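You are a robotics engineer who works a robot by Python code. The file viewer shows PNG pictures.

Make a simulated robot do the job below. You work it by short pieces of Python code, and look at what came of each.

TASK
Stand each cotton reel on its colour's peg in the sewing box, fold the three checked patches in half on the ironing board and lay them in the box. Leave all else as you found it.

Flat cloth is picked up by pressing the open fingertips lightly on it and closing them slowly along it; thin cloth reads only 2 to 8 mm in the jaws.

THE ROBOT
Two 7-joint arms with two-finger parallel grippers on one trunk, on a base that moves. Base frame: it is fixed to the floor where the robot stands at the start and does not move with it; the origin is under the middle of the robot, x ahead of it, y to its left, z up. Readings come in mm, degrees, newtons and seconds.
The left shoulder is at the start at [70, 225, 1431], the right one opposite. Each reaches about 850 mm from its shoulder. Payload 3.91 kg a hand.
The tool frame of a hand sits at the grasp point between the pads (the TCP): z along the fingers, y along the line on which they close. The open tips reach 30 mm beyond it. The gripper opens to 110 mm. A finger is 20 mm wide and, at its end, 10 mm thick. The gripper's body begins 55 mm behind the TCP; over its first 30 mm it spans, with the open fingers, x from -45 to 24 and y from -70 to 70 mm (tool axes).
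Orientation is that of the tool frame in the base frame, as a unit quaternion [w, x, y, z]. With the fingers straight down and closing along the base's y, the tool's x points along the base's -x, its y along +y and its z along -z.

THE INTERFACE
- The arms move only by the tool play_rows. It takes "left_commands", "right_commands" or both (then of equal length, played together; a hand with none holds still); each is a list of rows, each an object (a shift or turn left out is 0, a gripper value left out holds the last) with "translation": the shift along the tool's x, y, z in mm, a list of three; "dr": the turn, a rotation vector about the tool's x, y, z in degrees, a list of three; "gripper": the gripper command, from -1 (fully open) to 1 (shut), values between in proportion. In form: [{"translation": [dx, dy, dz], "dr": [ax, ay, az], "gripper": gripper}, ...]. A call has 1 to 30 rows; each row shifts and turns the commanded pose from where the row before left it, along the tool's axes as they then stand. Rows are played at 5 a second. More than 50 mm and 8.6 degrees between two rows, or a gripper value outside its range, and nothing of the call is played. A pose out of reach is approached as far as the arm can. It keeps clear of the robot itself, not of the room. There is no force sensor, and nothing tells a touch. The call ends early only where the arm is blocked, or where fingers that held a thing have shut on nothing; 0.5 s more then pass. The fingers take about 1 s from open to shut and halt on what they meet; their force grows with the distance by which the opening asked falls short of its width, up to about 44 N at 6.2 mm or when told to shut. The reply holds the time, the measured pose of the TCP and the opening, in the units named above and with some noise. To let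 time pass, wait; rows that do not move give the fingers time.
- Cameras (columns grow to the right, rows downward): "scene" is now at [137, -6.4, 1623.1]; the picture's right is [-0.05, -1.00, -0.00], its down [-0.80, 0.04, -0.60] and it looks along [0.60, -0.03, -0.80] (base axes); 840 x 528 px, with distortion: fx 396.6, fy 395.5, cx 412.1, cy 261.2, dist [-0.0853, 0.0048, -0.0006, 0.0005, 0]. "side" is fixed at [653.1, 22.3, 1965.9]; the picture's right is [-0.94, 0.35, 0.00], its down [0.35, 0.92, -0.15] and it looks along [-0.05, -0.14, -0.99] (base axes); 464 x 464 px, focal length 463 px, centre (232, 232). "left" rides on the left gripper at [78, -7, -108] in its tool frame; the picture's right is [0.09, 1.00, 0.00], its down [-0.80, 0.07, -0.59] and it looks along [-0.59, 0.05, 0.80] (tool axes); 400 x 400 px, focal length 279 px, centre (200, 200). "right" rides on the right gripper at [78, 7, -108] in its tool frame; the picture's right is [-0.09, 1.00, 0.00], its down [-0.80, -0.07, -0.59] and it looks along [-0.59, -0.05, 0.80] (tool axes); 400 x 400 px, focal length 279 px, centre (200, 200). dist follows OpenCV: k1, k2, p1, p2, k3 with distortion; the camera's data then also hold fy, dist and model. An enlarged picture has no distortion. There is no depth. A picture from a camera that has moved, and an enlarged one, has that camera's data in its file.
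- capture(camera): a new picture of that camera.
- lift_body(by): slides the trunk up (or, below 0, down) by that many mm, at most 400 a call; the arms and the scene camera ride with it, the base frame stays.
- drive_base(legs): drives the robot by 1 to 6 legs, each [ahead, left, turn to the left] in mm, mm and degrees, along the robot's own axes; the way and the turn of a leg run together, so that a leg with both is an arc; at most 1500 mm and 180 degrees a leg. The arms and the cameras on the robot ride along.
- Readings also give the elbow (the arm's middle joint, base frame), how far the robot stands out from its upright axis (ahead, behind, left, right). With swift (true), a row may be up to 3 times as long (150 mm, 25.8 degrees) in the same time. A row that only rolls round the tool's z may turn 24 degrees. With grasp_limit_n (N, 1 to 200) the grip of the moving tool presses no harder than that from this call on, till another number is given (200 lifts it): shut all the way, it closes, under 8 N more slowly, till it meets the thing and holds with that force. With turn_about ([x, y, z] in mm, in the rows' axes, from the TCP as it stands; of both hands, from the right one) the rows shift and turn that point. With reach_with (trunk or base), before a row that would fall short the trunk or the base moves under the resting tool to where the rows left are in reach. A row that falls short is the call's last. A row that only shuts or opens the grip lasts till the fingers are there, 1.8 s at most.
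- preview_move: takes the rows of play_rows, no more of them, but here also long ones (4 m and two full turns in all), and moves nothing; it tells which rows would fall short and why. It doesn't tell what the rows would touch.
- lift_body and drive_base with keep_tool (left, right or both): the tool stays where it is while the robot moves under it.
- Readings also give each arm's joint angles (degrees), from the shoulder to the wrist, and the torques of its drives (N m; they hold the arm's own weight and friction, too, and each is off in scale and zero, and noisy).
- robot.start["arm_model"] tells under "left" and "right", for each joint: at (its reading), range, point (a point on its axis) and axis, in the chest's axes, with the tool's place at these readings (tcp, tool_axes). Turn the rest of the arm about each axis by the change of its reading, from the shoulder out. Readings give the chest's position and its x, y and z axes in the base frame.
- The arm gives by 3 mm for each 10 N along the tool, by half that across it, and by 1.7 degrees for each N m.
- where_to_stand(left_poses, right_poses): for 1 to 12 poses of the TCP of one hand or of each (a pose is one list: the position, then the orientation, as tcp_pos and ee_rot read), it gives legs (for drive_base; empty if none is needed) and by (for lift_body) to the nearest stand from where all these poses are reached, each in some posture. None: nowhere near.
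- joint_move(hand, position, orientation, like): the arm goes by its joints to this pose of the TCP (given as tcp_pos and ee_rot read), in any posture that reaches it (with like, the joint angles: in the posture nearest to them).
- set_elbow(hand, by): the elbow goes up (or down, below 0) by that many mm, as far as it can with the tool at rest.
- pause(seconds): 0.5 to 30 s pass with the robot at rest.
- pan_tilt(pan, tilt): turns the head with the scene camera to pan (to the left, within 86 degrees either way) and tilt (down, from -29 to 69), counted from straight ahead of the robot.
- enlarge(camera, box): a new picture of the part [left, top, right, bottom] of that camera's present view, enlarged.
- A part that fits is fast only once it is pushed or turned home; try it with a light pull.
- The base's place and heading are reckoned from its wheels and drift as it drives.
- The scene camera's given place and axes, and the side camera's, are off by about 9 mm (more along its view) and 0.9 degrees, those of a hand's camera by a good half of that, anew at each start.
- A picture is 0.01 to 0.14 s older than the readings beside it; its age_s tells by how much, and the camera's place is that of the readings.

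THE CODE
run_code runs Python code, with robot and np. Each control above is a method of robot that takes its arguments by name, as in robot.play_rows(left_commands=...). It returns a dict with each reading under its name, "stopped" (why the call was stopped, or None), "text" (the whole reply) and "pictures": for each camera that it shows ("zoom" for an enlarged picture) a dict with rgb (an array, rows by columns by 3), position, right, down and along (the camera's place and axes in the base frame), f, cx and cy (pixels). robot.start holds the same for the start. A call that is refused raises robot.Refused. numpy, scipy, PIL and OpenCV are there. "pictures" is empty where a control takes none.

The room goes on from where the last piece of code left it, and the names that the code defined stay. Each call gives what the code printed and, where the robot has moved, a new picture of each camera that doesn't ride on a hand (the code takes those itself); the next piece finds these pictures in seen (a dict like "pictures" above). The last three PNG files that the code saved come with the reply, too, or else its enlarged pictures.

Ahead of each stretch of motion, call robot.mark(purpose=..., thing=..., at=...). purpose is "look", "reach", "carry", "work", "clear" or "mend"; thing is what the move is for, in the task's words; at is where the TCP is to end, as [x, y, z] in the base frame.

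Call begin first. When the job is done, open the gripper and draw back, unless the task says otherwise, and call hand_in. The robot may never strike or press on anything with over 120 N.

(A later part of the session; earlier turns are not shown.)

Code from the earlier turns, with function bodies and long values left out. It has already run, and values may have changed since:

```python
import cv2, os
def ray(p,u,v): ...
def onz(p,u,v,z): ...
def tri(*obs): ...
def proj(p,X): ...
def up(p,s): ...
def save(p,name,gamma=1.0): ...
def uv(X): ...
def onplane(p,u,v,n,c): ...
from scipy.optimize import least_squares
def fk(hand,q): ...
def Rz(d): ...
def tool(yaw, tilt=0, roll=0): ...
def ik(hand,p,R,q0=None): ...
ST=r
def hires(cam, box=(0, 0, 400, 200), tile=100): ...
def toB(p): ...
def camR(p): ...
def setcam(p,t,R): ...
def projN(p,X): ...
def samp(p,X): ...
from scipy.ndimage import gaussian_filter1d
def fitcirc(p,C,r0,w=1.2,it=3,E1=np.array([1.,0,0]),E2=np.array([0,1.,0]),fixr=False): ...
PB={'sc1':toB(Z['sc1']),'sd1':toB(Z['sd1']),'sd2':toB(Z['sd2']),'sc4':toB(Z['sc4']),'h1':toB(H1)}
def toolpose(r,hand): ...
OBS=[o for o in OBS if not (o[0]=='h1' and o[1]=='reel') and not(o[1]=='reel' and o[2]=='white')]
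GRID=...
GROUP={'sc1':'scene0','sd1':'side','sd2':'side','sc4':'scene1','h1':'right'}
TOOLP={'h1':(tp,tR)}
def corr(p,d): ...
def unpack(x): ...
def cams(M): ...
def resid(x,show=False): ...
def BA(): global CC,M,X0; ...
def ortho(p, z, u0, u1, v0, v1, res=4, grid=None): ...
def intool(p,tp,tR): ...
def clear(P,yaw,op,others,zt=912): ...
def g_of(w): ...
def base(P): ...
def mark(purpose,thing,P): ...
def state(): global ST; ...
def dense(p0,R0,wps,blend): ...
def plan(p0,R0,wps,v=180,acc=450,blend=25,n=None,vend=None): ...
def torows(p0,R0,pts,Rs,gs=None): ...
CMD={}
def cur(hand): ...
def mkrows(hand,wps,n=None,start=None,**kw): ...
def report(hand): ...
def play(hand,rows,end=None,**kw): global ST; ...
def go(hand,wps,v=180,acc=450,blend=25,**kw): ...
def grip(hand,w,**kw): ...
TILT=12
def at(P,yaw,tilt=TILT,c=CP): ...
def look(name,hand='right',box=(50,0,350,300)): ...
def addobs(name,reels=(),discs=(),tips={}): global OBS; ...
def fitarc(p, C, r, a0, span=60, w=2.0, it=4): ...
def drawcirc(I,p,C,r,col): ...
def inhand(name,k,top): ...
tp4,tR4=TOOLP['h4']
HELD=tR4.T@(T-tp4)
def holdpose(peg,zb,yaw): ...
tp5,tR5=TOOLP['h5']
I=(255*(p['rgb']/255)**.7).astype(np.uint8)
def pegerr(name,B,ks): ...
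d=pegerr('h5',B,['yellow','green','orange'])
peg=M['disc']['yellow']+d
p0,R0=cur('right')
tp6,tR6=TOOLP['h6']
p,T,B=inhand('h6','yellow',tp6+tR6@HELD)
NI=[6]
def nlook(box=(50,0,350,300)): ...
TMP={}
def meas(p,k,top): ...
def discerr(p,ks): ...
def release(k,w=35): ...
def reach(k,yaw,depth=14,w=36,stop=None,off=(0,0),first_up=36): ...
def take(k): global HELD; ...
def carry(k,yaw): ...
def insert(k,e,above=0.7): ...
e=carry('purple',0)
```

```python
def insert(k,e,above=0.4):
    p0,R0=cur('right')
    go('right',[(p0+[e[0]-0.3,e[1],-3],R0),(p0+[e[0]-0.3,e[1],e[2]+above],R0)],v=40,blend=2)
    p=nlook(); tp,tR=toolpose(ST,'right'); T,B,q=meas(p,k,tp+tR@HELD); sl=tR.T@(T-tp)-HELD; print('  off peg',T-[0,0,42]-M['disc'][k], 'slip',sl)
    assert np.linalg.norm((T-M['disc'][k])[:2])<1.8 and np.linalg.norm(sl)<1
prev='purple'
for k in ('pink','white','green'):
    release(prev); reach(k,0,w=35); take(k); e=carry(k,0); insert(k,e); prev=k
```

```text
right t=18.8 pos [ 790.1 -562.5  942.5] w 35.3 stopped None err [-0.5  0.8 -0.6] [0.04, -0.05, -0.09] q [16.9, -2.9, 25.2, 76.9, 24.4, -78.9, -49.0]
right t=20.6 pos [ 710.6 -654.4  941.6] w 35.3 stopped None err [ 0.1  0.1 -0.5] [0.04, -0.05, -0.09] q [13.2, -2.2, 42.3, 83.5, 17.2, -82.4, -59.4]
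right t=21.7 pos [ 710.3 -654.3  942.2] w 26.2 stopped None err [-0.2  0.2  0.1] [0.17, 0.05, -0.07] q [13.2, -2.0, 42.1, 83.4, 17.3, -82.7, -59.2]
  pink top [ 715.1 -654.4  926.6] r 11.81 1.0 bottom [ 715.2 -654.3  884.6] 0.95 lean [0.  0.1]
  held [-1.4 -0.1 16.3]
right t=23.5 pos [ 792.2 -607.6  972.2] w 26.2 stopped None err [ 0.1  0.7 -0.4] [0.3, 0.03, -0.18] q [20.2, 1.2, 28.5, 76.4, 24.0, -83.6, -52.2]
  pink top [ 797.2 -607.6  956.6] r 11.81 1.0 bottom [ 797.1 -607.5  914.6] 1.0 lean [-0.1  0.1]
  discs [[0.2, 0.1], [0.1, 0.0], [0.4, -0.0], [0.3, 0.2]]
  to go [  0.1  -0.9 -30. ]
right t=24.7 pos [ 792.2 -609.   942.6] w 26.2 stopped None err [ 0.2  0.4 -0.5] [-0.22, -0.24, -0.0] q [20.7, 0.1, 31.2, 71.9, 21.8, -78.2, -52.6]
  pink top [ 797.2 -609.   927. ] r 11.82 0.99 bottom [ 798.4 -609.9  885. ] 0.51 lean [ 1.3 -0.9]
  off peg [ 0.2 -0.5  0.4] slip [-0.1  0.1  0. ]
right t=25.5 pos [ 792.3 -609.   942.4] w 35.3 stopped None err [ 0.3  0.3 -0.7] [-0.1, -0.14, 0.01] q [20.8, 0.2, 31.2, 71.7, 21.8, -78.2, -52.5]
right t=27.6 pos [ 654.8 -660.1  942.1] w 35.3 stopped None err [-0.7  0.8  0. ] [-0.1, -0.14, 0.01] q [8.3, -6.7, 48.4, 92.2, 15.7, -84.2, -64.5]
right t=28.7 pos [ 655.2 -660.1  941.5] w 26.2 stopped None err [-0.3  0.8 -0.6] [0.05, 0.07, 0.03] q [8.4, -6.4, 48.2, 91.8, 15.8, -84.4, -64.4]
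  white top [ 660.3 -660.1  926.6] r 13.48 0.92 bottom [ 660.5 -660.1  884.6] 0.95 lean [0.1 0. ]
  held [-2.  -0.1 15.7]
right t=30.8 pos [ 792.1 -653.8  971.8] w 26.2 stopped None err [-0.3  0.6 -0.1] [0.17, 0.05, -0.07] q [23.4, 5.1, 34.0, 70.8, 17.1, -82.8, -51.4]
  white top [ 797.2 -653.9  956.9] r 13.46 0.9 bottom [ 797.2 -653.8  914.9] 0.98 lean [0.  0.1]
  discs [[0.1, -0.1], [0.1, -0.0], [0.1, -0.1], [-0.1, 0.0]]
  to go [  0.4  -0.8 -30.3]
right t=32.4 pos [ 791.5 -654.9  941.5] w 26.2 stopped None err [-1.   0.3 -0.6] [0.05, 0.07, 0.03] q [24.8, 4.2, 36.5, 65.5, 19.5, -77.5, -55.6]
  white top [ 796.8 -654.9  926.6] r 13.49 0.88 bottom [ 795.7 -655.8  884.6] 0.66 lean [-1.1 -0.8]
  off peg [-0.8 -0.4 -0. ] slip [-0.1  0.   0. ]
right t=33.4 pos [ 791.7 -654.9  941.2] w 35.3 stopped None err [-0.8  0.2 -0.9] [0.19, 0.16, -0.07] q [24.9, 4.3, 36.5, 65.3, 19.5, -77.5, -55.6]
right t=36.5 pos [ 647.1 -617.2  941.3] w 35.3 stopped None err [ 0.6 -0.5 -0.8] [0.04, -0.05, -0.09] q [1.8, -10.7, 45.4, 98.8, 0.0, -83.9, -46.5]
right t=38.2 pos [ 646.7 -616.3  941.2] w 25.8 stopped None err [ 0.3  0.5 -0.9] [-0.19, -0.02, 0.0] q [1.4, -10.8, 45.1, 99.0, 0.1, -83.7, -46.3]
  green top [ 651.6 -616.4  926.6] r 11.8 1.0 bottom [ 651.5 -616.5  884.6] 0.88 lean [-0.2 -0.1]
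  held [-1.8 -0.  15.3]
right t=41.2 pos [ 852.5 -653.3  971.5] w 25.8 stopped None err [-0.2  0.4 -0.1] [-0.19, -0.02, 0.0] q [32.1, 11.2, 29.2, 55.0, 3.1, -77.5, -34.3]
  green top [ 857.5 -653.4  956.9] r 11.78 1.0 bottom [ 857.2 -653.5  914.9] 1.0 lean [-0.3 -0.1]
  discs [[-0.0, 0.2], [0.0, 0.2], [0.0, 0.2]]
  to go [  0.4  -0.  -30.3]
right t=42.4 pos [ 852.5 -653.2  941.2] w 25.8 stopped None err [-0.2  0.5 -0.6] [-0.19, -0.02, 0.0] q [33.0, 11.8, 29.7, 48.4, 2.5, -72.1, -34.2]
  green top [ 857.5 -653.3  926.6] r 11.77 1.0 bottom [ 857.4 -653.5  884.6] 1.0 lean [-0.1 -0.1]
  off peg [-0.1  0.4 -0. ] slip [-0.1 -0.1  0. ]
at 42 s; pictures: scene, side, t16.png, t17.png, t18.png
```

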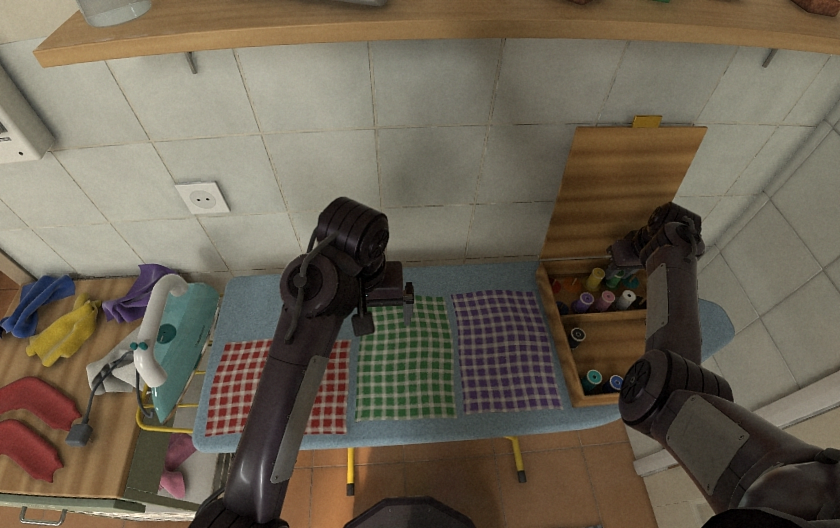

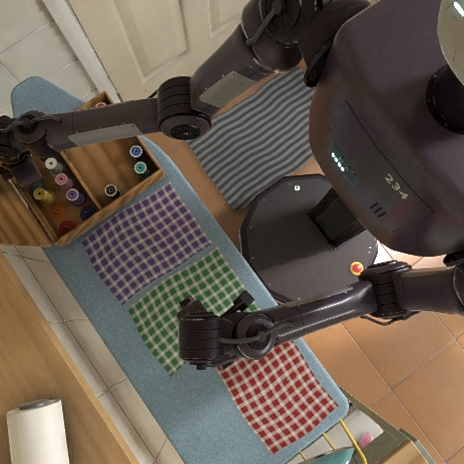

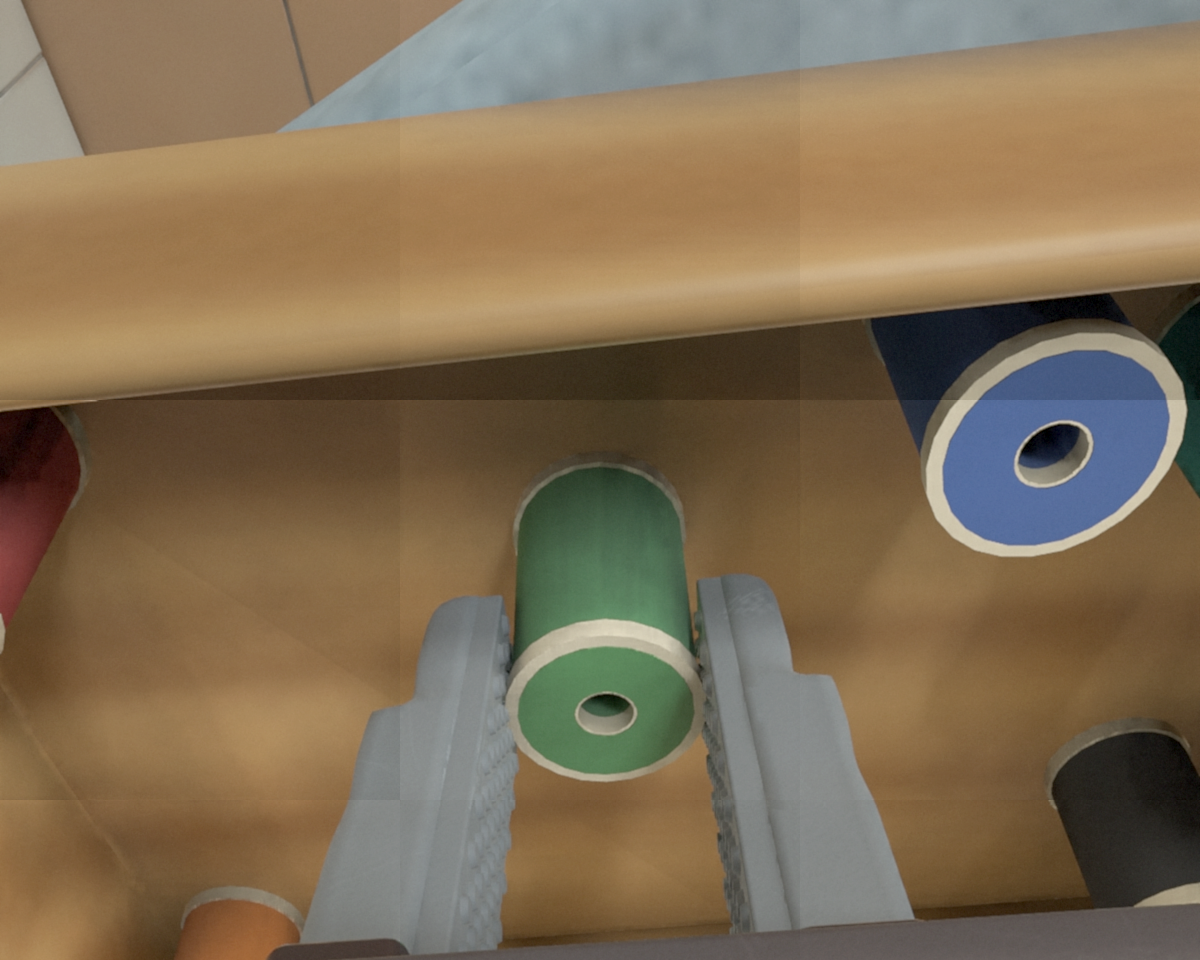

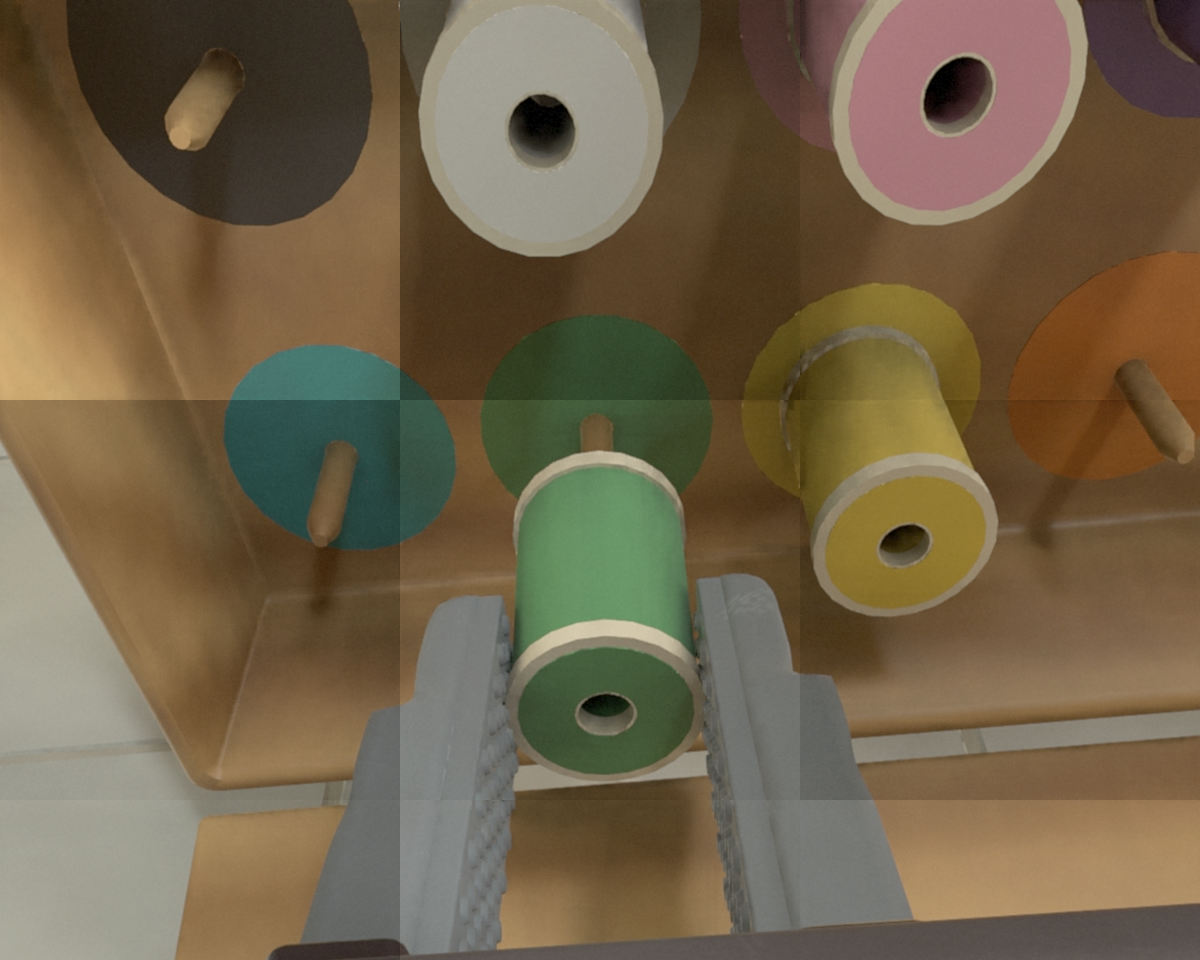

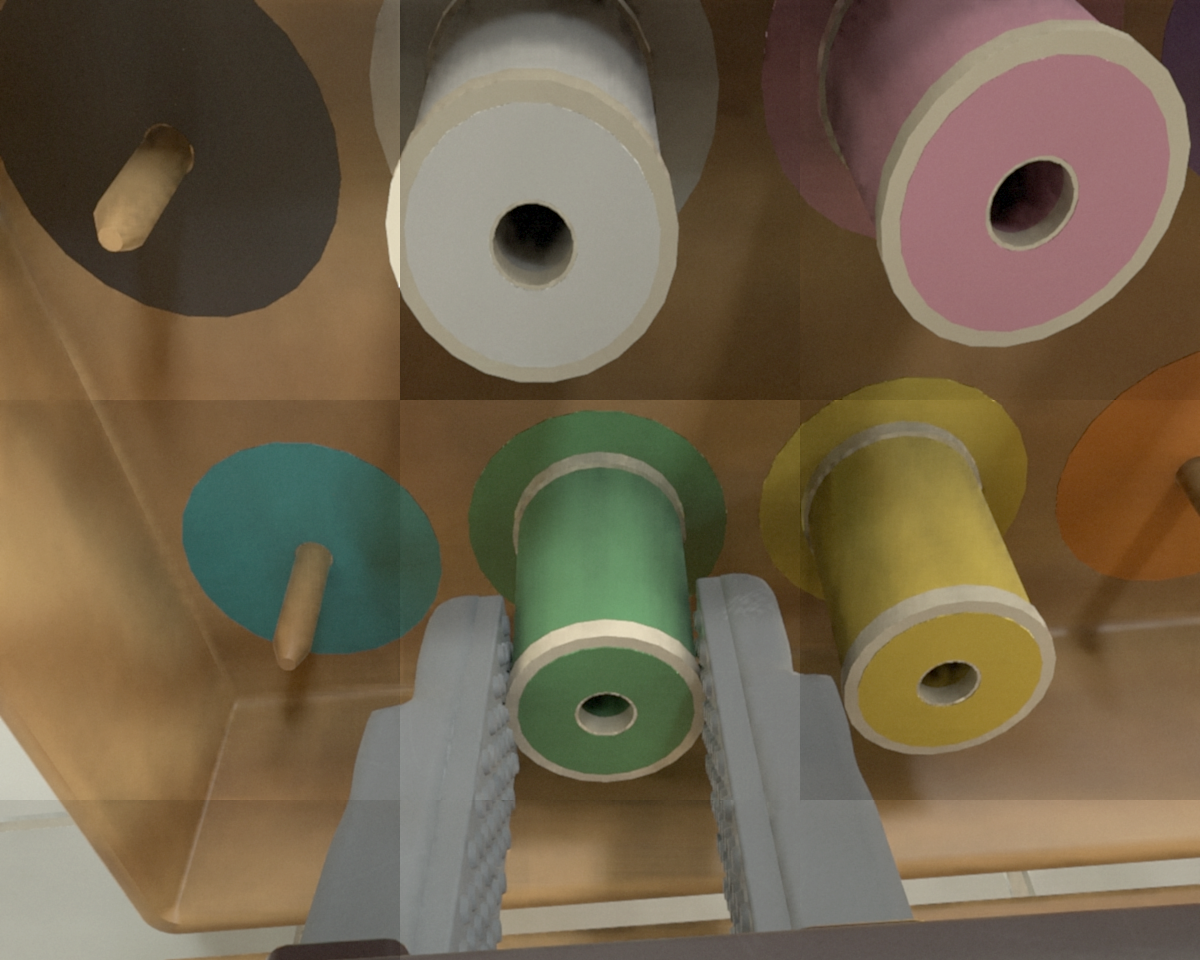

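```python
T_=lambda n: corr(TMP[n],M['cam']['right'])
print('floor BR',onz(T_('t17'),268,596,884.3),onz(T_('t18'),235,702,884.3))
print('top BR in',onplane(T_('t17'),216,775,np.array([1.,0,0]),887.7),onplane(T_('t18'),176,915,np.array([1.,0,0]),887.7))
print('floor R',onz(T_('t17'),150,330,884.3),onz(T_('t18'),130,480,884.3))
print('floor divL',onz(T_('t8'),1029,175,884.3),onz(T_('t9'),1098,253,884.3))
print('div top L',tri((T_('t8'),1091,298),(T_('t9'),1178,404),(CC['h2'],1168,545),(CC['h1'],1043,518)))
print('floor BL',onz(T_('t8'),935,757,884.3),onz(T_('t9'),968,822,884.3))
for a in [(10,410),(450,362),(1190,283)]: print('front wall in',onz(T_('t16'),*a,930))
print('lid corner',tri((T_('t17'),203,818),(T_('t18'),160,965)))
print(tri((CC['sc1'],494,711),(CC['sd1'],886,587),(CC['sc4'],682,922)))
def lidclear(p,R):
    pts=[(x,y,z) for x in(-45,24) for y in(-70,70) for z in(-55,-85)]+[(60*np.cos(a),60*np.sin(a),z) for a in np.linspace(0,6.28,12) for z in(-110,-240)]+[(100,25,-110),(100,-25,-110)]
    X=p+np.array(pts)@R.T; return float((893+0.176*(X[:,2]-936)-X[:,0]).min())
def pathclear(wps,start=None,**kw):
    p0,R0=start or cur('right'); si,pts,Rs=plan(p0,R0,wps,**kw); return round(min(lidclear(a,b) for a,b in zip(pts,Rs)),1)
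P=M['reel']['teal']; p0,R0=cur('right'); hi=at([P[0],P[1],957],-90)
wps=[(np.r_[p0[:2],hi[0][2]],R0),hi,at([P[0],P[1],923],-90)]
print(pathclear(wps,blend=[14,12]))
print(robot.preview_move(right_commands=mkrows('right',wps,blend=[14,12]))['text'])
```

```text
floor BR [ 887.8 -722.5  884.3] [ 888.  -723.   884.3]
top BR in [ 887.7 -722.6  933.2] [ 887.7 -722.5  932.1]
floor R [ 832.8 -724.7  884.3] [ 841.5 -723.4  884.3]
floor divL [ 760.8 -493.3  884.3] [ 761.1 -493.3  884.3]
div top L (array([ 764.8, -493.1,  916.1]), [0.22837440409647367, 0.1983533090090159, 0.209068301153851, 0.3440462952671492])
floor BL [ 888.5 -490.1  884.3] [ 878.9 -491.9  884.3]
front wall in [ 600.  -671.7  930. ]
front wall in [ 599.4 -627.2  930. ]
front wall in [ 598.5 -557.4  930. ]
lid corner (array([ 895.5, -727.1,  935.8]), [0.03450377129035976, 0.0345037712904616])
(array([ 597.2, -495.1,  932.1]), [0.4664185388905591, 0.08437899912030869, 0.47917649997095724])
21.8
every row is in reach
at 42 s; pictures: scene, side
```

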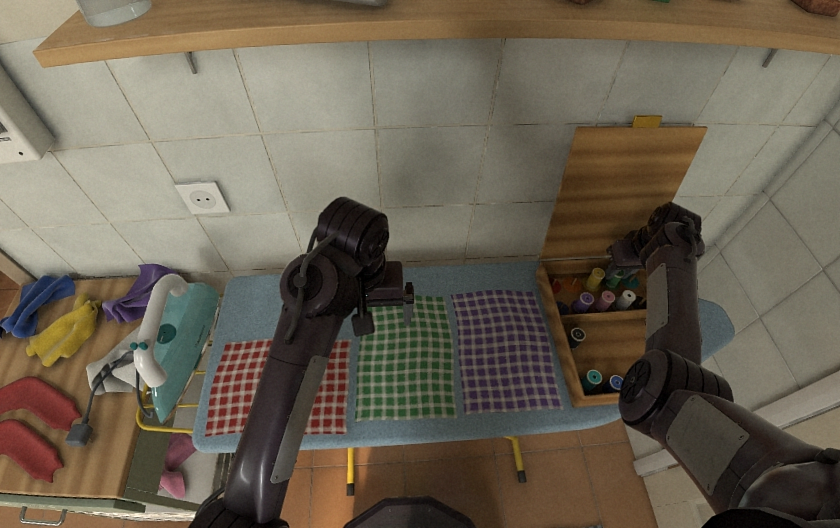

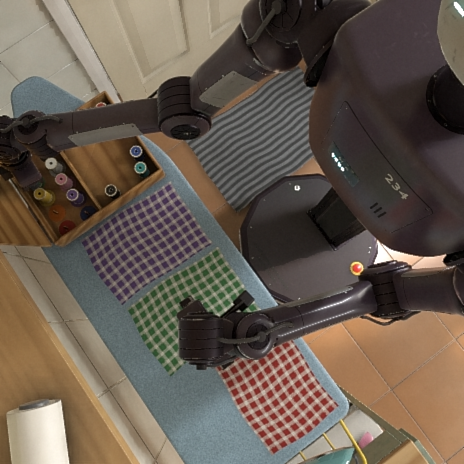

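```python
release('green'); G=reach('teal',-90,depth=8.5,w=35,stop=937)
p=nlook(); T,B,q=meas(p,'teal',M['reel']['teal']); print(T-M['reel']['teal'])
f=fitcirc(p,M['reel']['blue'],11.8,w=1.5,it=5); print(f[0]-M['reel']['blue'],f[1:])
```

```text
right t=42.9 pos [ 852.9 -653.5  941.6] w 35.0 stopped None err [ 0.2  0.2 -0.2] [-0.05, 0.08, -0.1] q [33.2, 11.9, 29.6, 48.2, 2.5, -72.2, -34.2]
right t=46.7 pos [ 629.9 -519.8  965.5] w 35.0 stopped None err [-1.5  0.8 -1. ] [-0.14, -0.22, -0.19] q [-9.2, 21.9, -13.7, 104.5, 66.0, -97.6, 41.4]
  teal top [ 630.3 -526.1  926.6] r 11.94 0.41 bottom [ 629.9 -526.1  884.6] 0.49 lean [-0.4 -0. ]
[-1.2 -0.8  0. ]
[-1.2 -2.7  0. ] (np.float64(12.532271154058297), 0.5444444444444444)
at 47 s; pictures: scene, side, t19.png
```

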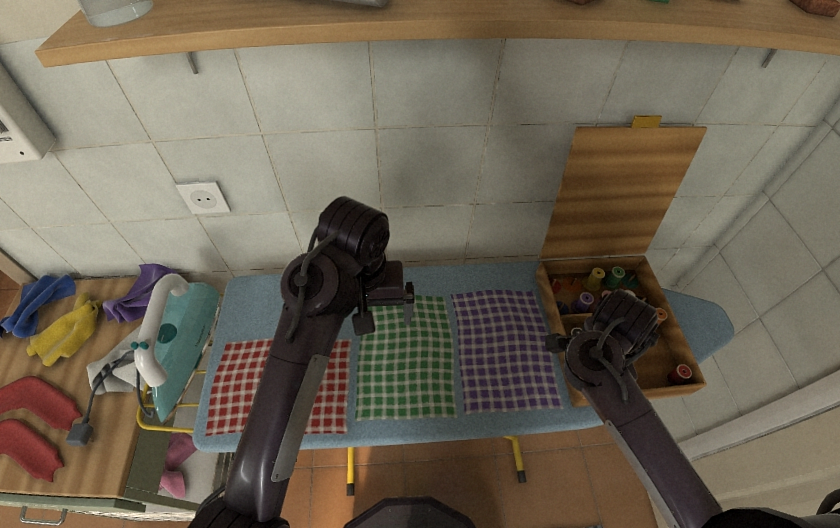

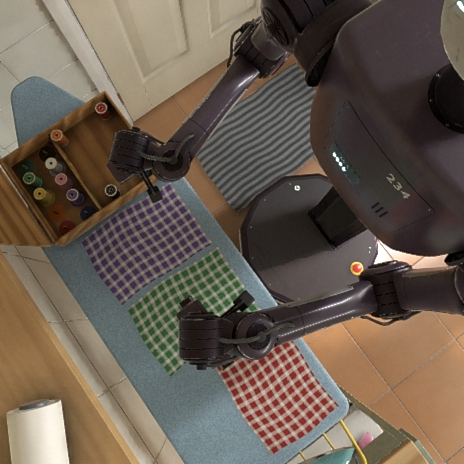

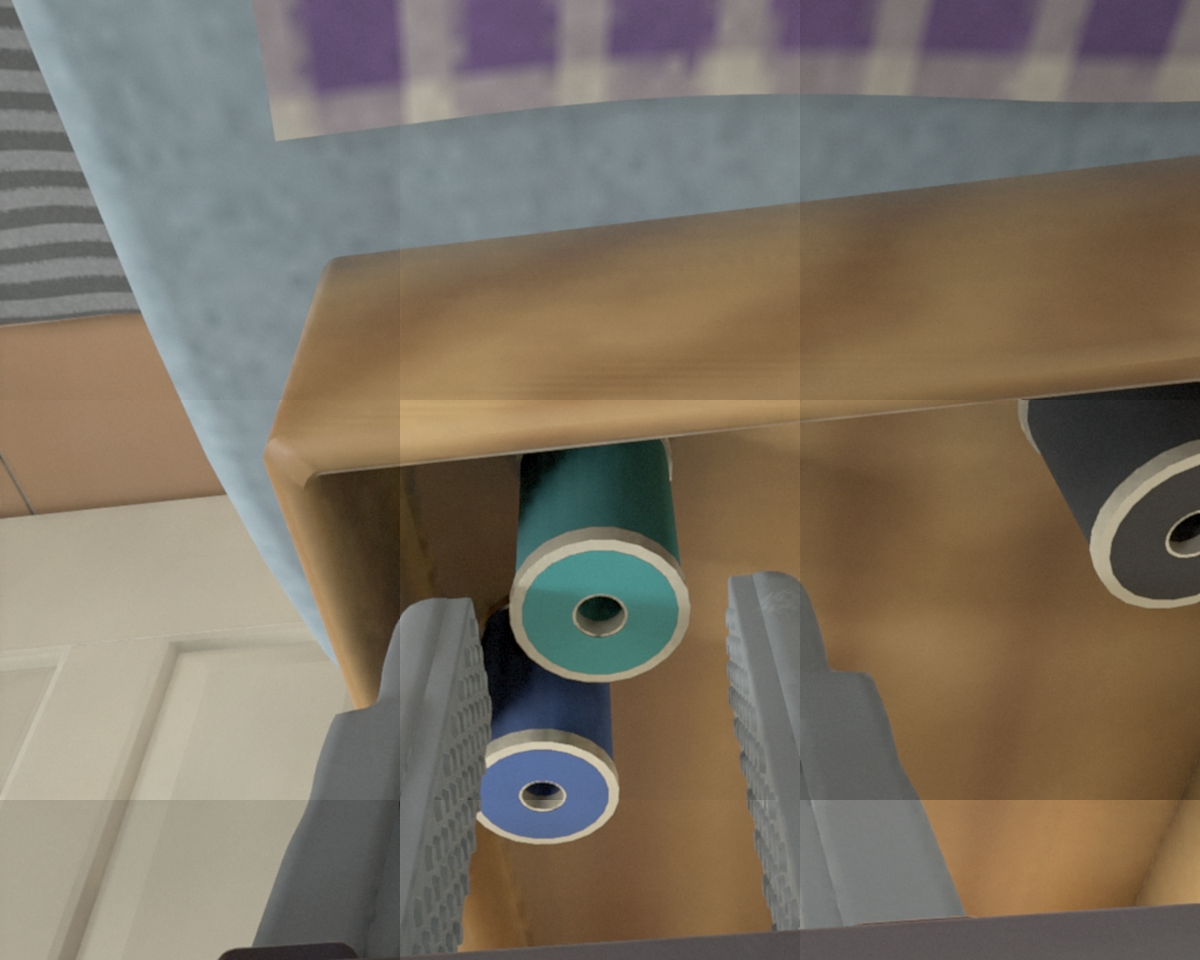

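```python
def fitbest(p,C,r,rng=3,step=1.5):
    best=None
    for a in np.arange(-rng,rng+.1,step):
        for b in np.arange(-rng,rng+.1,step):
            f=fitcirc(p,np.array(C)+[a,b,0],r,w=1.0,it=3)
            if f is not None and abs(f[1]-r)<0.45 and (best is None or f[2]>best[2]): best=f
    return best
for k in ('teal','blue','black'):
    f=fitbest(p,M['reel'][k],11.8); print(k,f[0]-M['reel'][k],f[1:])
def adopt(n,reels=(),discs=()):
    global OBS
    PB[n]=TMP[n]; GROUP[n]='right'; OBS=[o for o in OBS if o[0]!=n]; p=T_(n)
    for k in reels:
        f=fitbest(p,M['reel'][k],13.5 if k=='white' else 11.8)
        if f is not None and f[2]>0.6: OBS.append((n,'reel',k,projN(p,f[0])))
    for k in discs:
        f=fitbest(p,M['disc'][k],20.4)
        if f is not None and f[2]>0.5: OBS.append((n,'disc',k,projN(p,f[0])))
adopt('t19',['teal','blue']); adopt('t7',['green','pink','black']); adopt('t16',['blue'])
BA(); p=T_('t19'); print(M['pic']['t19'])
f=fitbest(p,M['reel']['teal'],11.8); print(f[0]-M['reel']['teal'],f[1:])
```

```text
teal [-2.3 -2.2  0. ] (np.float64(11.830646775962052), 1.0)
blue [-2.3 -2.4  0. ] (np.float64(11.85904874377524), 0.8666666666666667)
black [-2.2 -2.   0. ] (np.float64(11.872631883096389), 0.5111111111111111)
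h1 disc black [1.9 1.3]
rms 0.45279867254187944 grid [794.28, -516.42, 0.8, 59.96, 45.96, 885.91, 911.24] fw 0.9632892857145957 sd [0.6 0.6 0.6 0.5 0.4 0.7]
scene0 [1.61, 2.34, 11.14, -0.28, -0.01, -0.44]
side [2.49, -0.3, -7.57, -0.05, -0.11, -0.43]
scene1 [0.32, 2.5, 10.32, -0.31, 0.09, -0.27]
right [-1.26, 1.87, -3.88, -0.16, 0.05, 0.15]
{'red': [625.4, -702.9, 927.9], 'white': [659.1, -660.9, 927.9], 'green': [650.0, -616.8, 927.9], 'blue': [616.4, -564.8, 927.9], 'teal': [630.1, -525.6, 927.9], 'purple': [691.5, -590.9, 927.9], 'pink': [714.1, -654.5, 927.9], 'orange': [748.2, -706.1, 927.9], 'yellow': [744.4, -590.2, 927.9], 'black': [715.9, -520.1, 927.9]}
[ 0.5 -0.3 -0.   0.   0.1  0. ]
[-0.7 -0.5  0. ] (np.float64(11.800704970731344), 1.0)
at 47 s; pictures: none, as the robot has not moved
```

```python
def ZF(): return M['disc']['red'][2]
def meas(p,k,top):
    r0=13.5 if k=='white' else 11.8
    f=fitcirc(p,top,r0,w=1.2,it=5)
    if f is None or f[2]<0.8: f=fitbest(p,top,r0) or f
    T=f[0]; d=p['position']-T; a0=np.degrees(np.arctan2(d[1],d[0]))
    B,qb=fitarc(p,T-[0,0,42],13.6,a0,w=1.2)
    print(' ',k,'top',T,'r',round(f[1],2),round(f[2],2),'bottom',B,round(qb,2),'lean',(B-T)[:2]); return T,B,f[2]
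def discerr(p,ks):
    D=[]
    for k in ks:
        f=fitbest(p,M['disc'][k],20.4,rng=1.5)
        if f is not None and f[2]>0.45: D.append(f[0]-M['disc'][k])
    print('  discs',np.round(np.array(D)[:,:2],1).tolist() if D else None)
    return np.median(D,0) if D else None
def reach(k,yaw,depth=14,w=35,stop=None,off=(0,0)):
    P=M['reel'][k]+[off[0],off[1],0]; p0,R0=cur('right'); zc=P[2]-depth+7
    G=at([P[0],P[1],zc],yaw); mark('reach',k+' cotton reel',G[0])
    hi=at([P[0],P[1],ZF()+73],yaw)
    end=G if stop is None else at([P[0],P[1],stop+7],yaw)
    wps=[(np.r_[p0[:2],hi[0][2]],R0),(*hi,w),end]; c=pathclear(wps,blend=[14,12]); print('  lid',c); assert c>10
    go('right',wps,blend=[14,12]); return G
def settle_to(T,yaw,depth,off=(0,0)):
    # last stretch down, from the measured pose, onto the reel as seen from here
    tp,tR=toolpose(ST,'right'); p0,R0=cur('right'); G=at([T[0]+off[0],T[1]+off[1],T[2]-depth+7],yaw); d=G[0]-tp; print('  step',d)
    go('right',[(p0+[d[0],d[1],-3],R0),(p0+d,R0)],v=50,blend=2)
def carry(k,yaw,hover=30.5):
    peg=M['disc'][k]; p0,R0=cur('right')
    mark('carry',k+' cotton reel',holdpose(peg,ZF(),yaw)[0])
    wps=[(p0+[0,0,59],R0),holdpose(peg,ZF()+59,yaw),holdpose(peg,ZF()+hover,yaw)]; c=pathclear(wps,blend=[16,14]); print('  lid',c); assert c>10
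    go('right',wps,blend=[16,14])
    p=nlook(); tp,tR=toolpose(ST,'right'); T,B,q=meas(p,k,tp+tR@HELD)
    near=sorted(GRID,key=lambda j:np.linalg.norm(M['disc'][j]-peg))[:5]
    d=discerr(p,near); e=peg+(0 if d is None else d)-B; print('  to go',e,'slip',tR.T@(T-tp)-HELD)
    global OKAY
    OKAY=d is not None and q>0.5 and np.linalg.norm((B-T)[:2])<1.2 and np.linalg.norm(e[:2])<3
    return e
settle_to(f[0],-90,8.5); take('teal'); e=carry('teal',0); print(OKAY)
```

```text
step [ -0.6  -1.6 -16.6]
right t=47.8 pos [ 630.1 -521.   949.4] w 35.0 stopped None err [-0.7  1.1 -0.5] [0.02, -0.23, -0.03] q [-9.3, 17.4, -10.9, 101.8, 65.5, -93.5, 38.2]
right t=49.1 pos [ 630.4 -521.5  949.5] w 26.2 stopped None err [-0.5  0.6 -0.4] [0.13, 0.0, -0.05] q [-9.1, 17.4, -10.8, 101.5, 65.3, -93.8, 38.1]
  teal top [ 630.1 -526.4  927.9] r 11.8 1.0 bottom [ 630.8 -525.9  885.9] 0.59 lean [0.7 0.6]
  held [-0.4 -0.3 22.1]
  lid 27.4
right t=53.0 pos [ 851.3 -698.3  979.1] w 26.2 stopped None err [-0.6  0.8 -0.9] [-0.32, -0.11, -0.01] q [36.5, 15.6, 32.4, 47.8, 4.1, -76.0, -39.7]
  teal top [ 856.5 -698.3  957.6] r 11.77 1.0 bottom [ 856.7 -698.4  915.6] 1.0 lean [ 0.2 -0.2]
  discs [[-0.1, 0.0], [-0.0, -0.1], [0.0, 0.0], [0.1, 0.1]]
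  to go [  0.1  -0.9 -29.7] slip [-0.2  0.4  0. ]
True
at 53 s; pictures: scene, side, t20.png, t21.png
```

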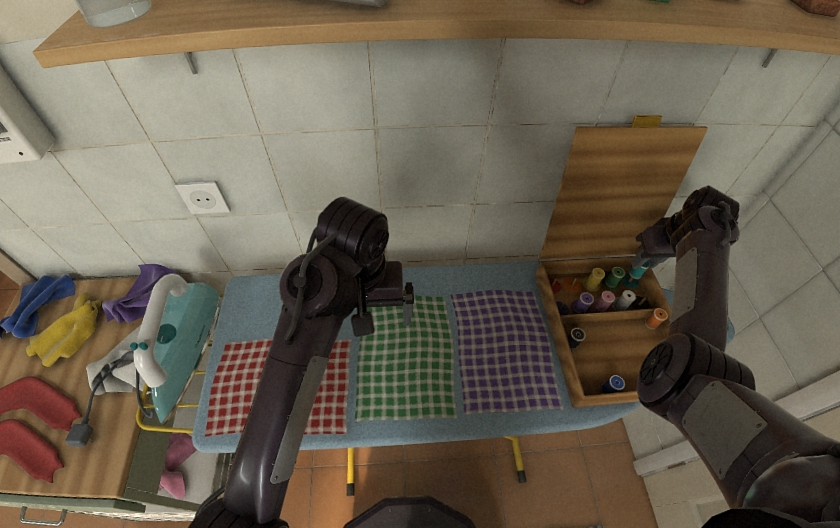

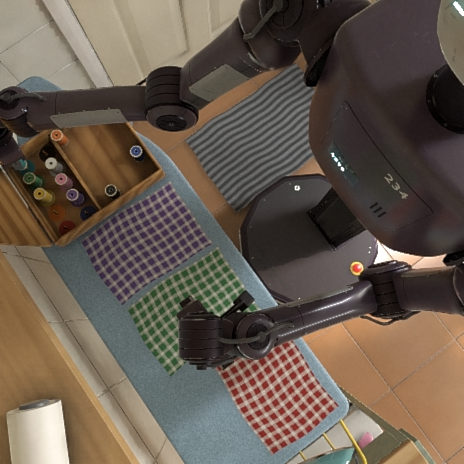

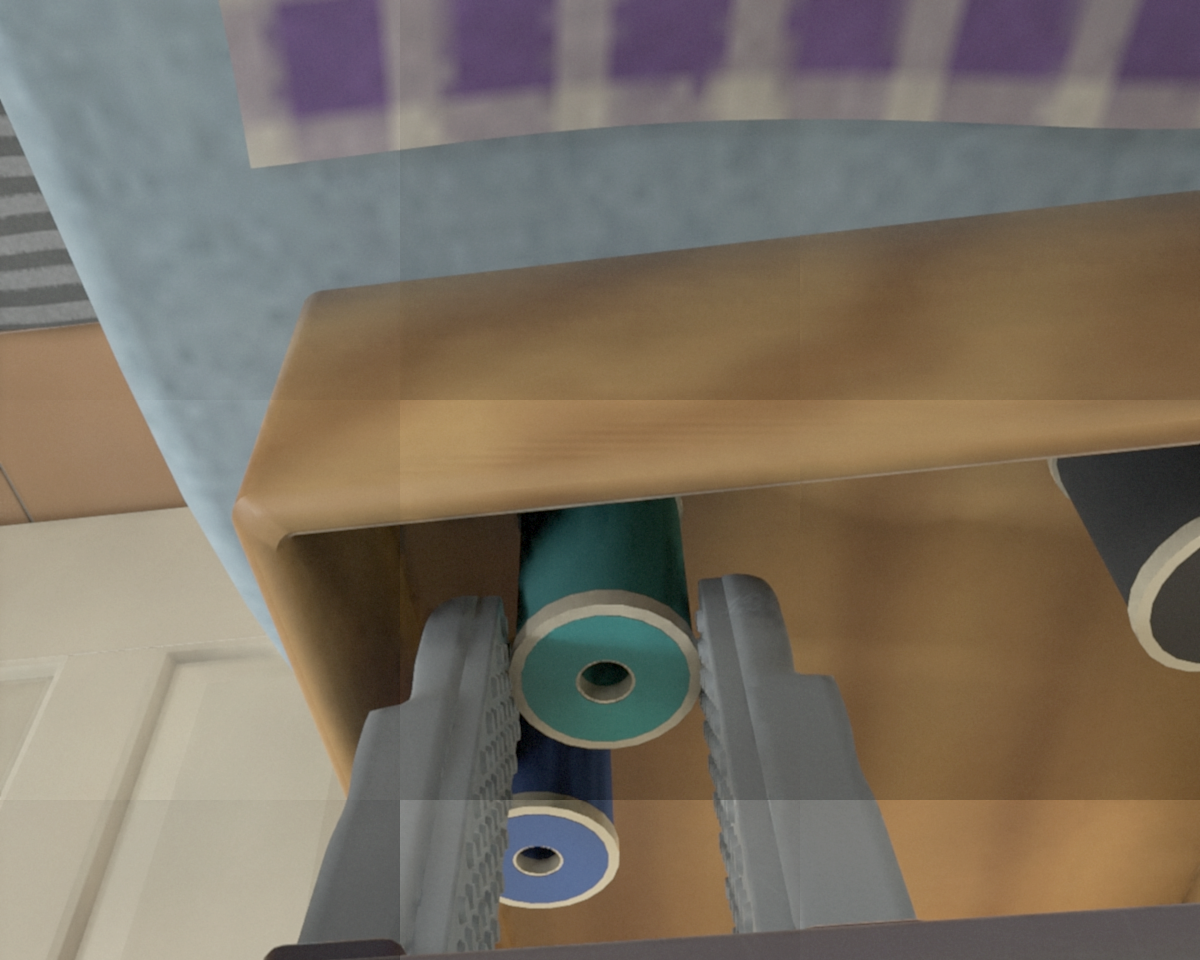

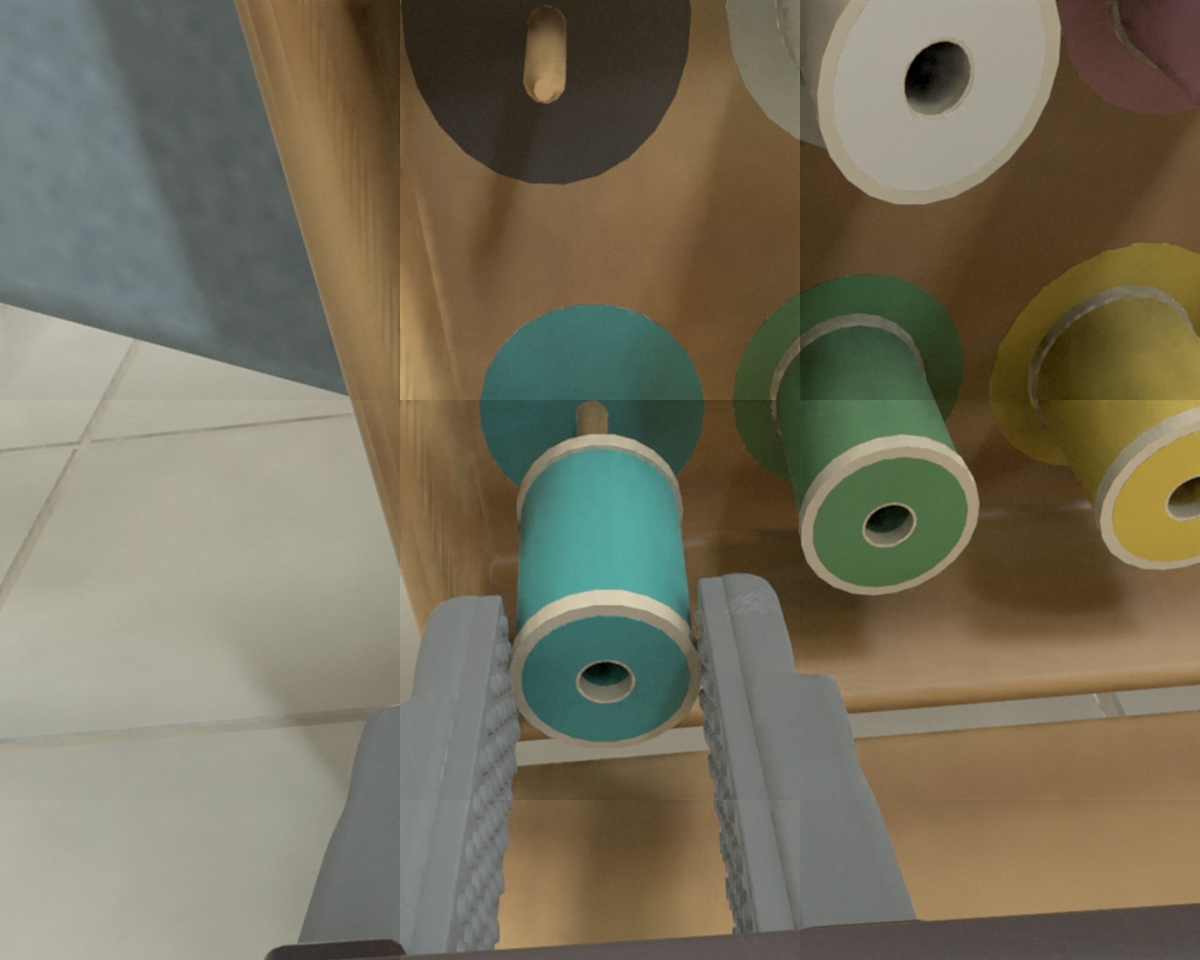

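```python
tp,tR=toolpose(ST,'right'); low=(tp+tR@np.array([10,0,30]))[2]; dz=ZF()+47-low; print(low,dz)
insert('teal',e,above=dz-e[2])
release('teal',30.5)
p=nlook(); T,B,q=meas(p,'teal',M['disc']['teal']+[0,0,42]); print(T-M['disc']['teal'])
```

```text
947.6699060827281 -14.763725821272374
right t=53.9 pos [ 851.2 -700.2  966. ] w 26.2 stopped None err [-0.5 -0.1  0.8] [-0.34, -0.34, -0.13] q [37.1, 16.2, 32.6, 44.4, 3.7, -73.3, -39.7]
  teal top [ 856.4 -700.3  944.5] r 11.79 1.0 bottom [ 856.7 -700.5  902.5] 1.0 lean [ 0.3 -0.3]
  off peg [-0.4 -0.9 16.6] slip [-0.2  0.3  0. ]
right t=54.7 pos [ 851.3 -699.5  966.2] w 30.0 stopped None err [-0.4  0.6  1. ] [-0.1, -0.26, -0.1] q [37.2, 16.2, 32.9, 44.3, 3.5, -73.4, -39.7]
  teal top [ 856.7 -700.3  927.9] r 11.73 1.0 bottom [ 857.1 -700.3  885.9] 1.0 lean [ 0.4 -0. ]
[-0.1 -0.9 42. ]
at 55 s; pictures: scene, side, t22.png, t23.png
```

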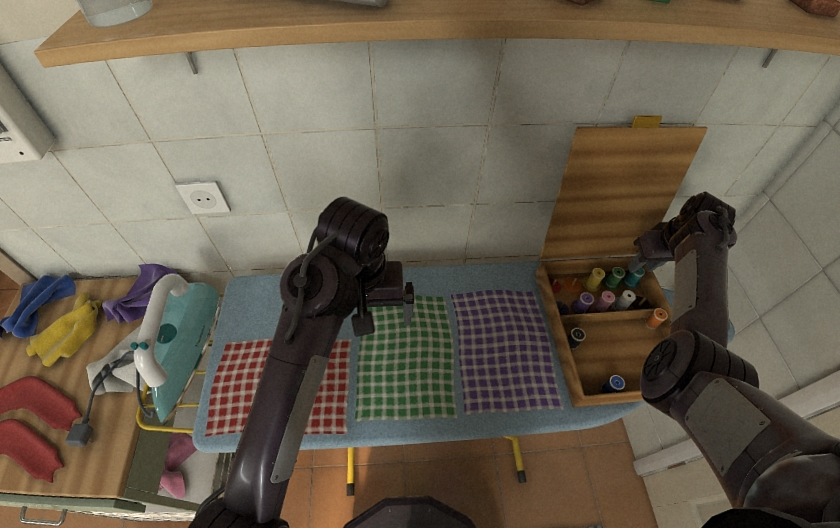

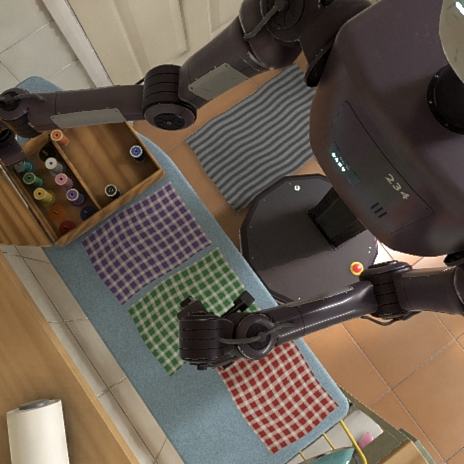

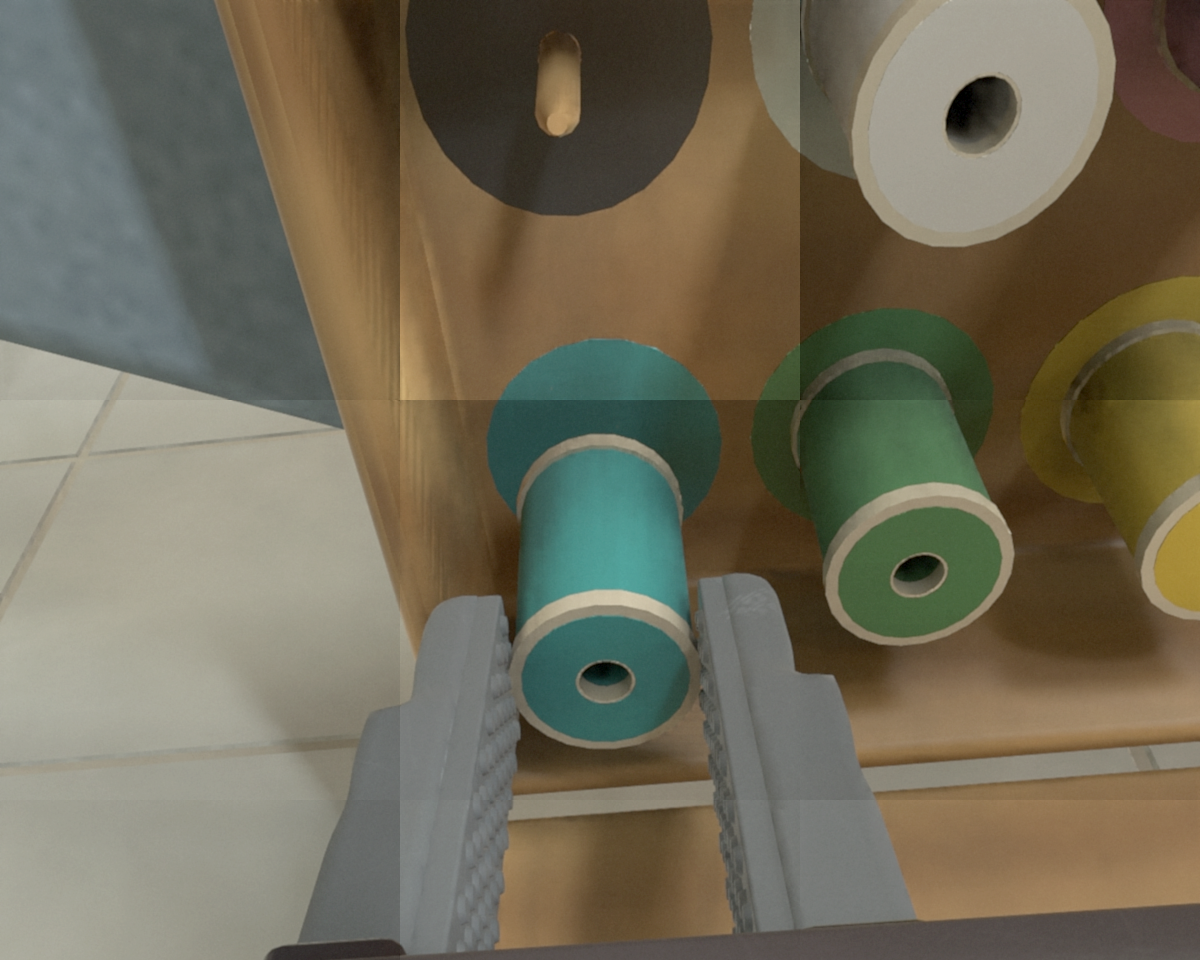

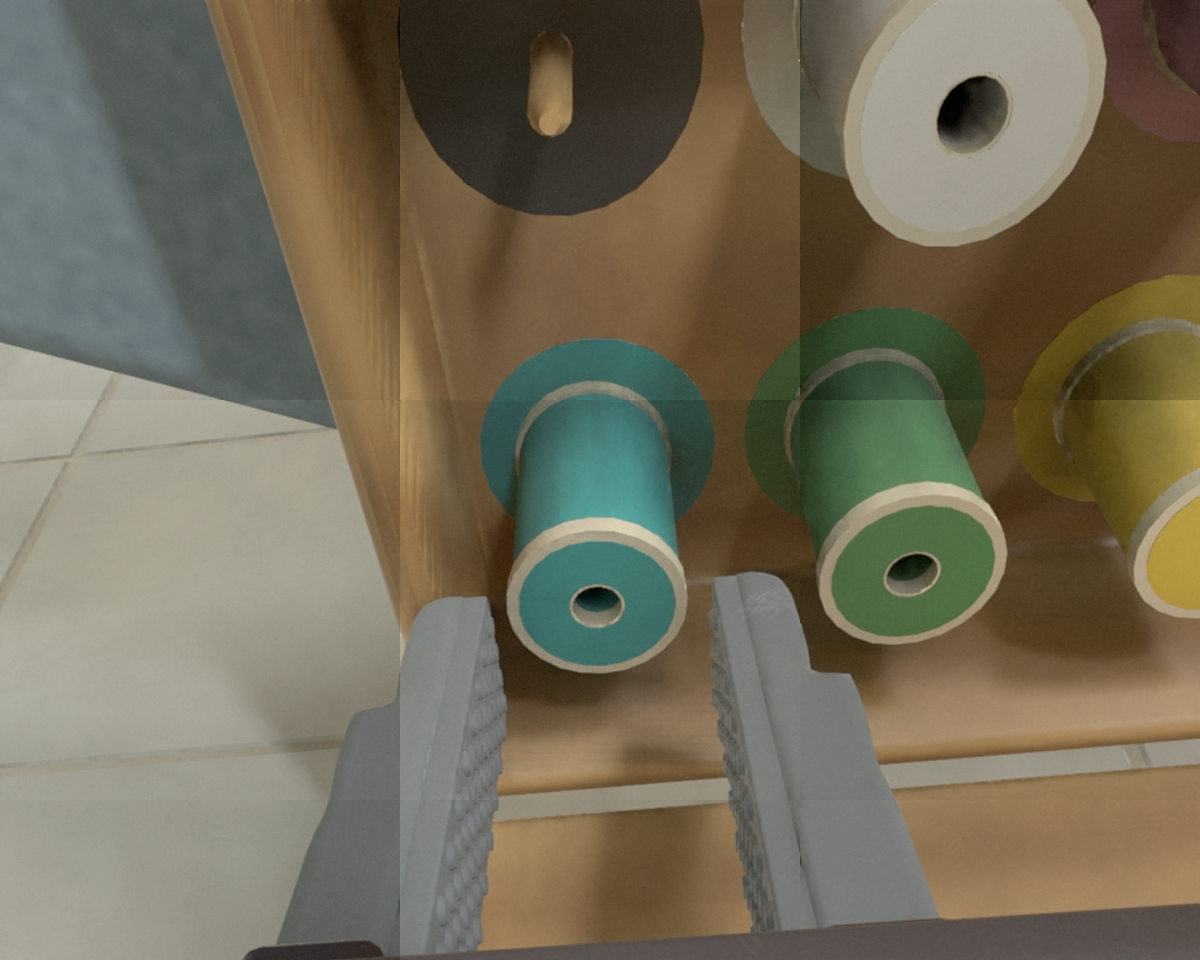

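```python
def reach(k,yaw,depth=14,w=35,stop=None,off=(0,0)):
    P=M['reel'][k]+[off[0],off[1],0]; p0,R0=cur('right'); zc=P[2]-depth+7
    G=at([P[0],P[1],zc],yaw); mark('reach',k+' cotton reel',G[0])
    hi=at([P[0],P[1],ZF()+73],yaw)
    end=G if stop is None else at([P[0],P[1],stop+7],yaw)
    wps=[(np.r_[p0[:2],max(hi[0][2],p0[2]+10)],R0),(*hi,w),end]; c=pathclear(wps,blend=[14,12]); print('  lid',c); assert c>10
    go('right',wps,blend=[14,12]); return G
reach('blue',0,depth=11,off=(1,0)); take('blue'); e=carry('blue',-90); print(OKAY)
```

```text
lid 27.1
right t=59.8 pos [ 611.9 -563.4  945.5] w 35.3 stopped None err [-0.7  1.4 -0.9] [-0.06, -0.03, -0.21] q [-20.4, 66.7, -9.7, 106.5, -51.2, -30.7, 90.5]
right t=61.1 pos [ 612.6 -563.3  945.4] w 26.2 stopped None err [-0.   1.5 -1. ] [0.2, 0.16, -0.19] q [-20.0, 66.5, -9.8, 106.2, -51.8, -30.4, 90.6]
  blue top [ 616.4 -563.1  927.9] r 11.77 1.0 bottom [ 615.5 -563.1  885.9] 0.51 lean [-0.8  0. ]
  held [-0.1  0.2 17.9]
  lid 44.5
right t=64.0 pos [ 737.4 -529.  1003.5] w 26.2 stopped None err [-56.7 -16.4  27.6] [0.17, -0.25, 28.09] q [37.8, 52.3, -47.0, 87.5, -84.0, -40.7, 173.2]
  blue top [ 739. -532.  986.] r 11.77 1.0 bottom [ 739.3 -532.2  944. ] 1.0 lean [ 0.3 -0.2]
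  discs [[-0.5, -1.2], [-0.8, -1.5], [-0.7, -1.0], [-0.4, -1.3], [-1.3, 2.1]]
  to go [ 54.4  14.5 -58.1] slip [ 0.4 -0.3 -0.1]
False
at 64 s; pictures: scene, side, t24.png, t25.png
```

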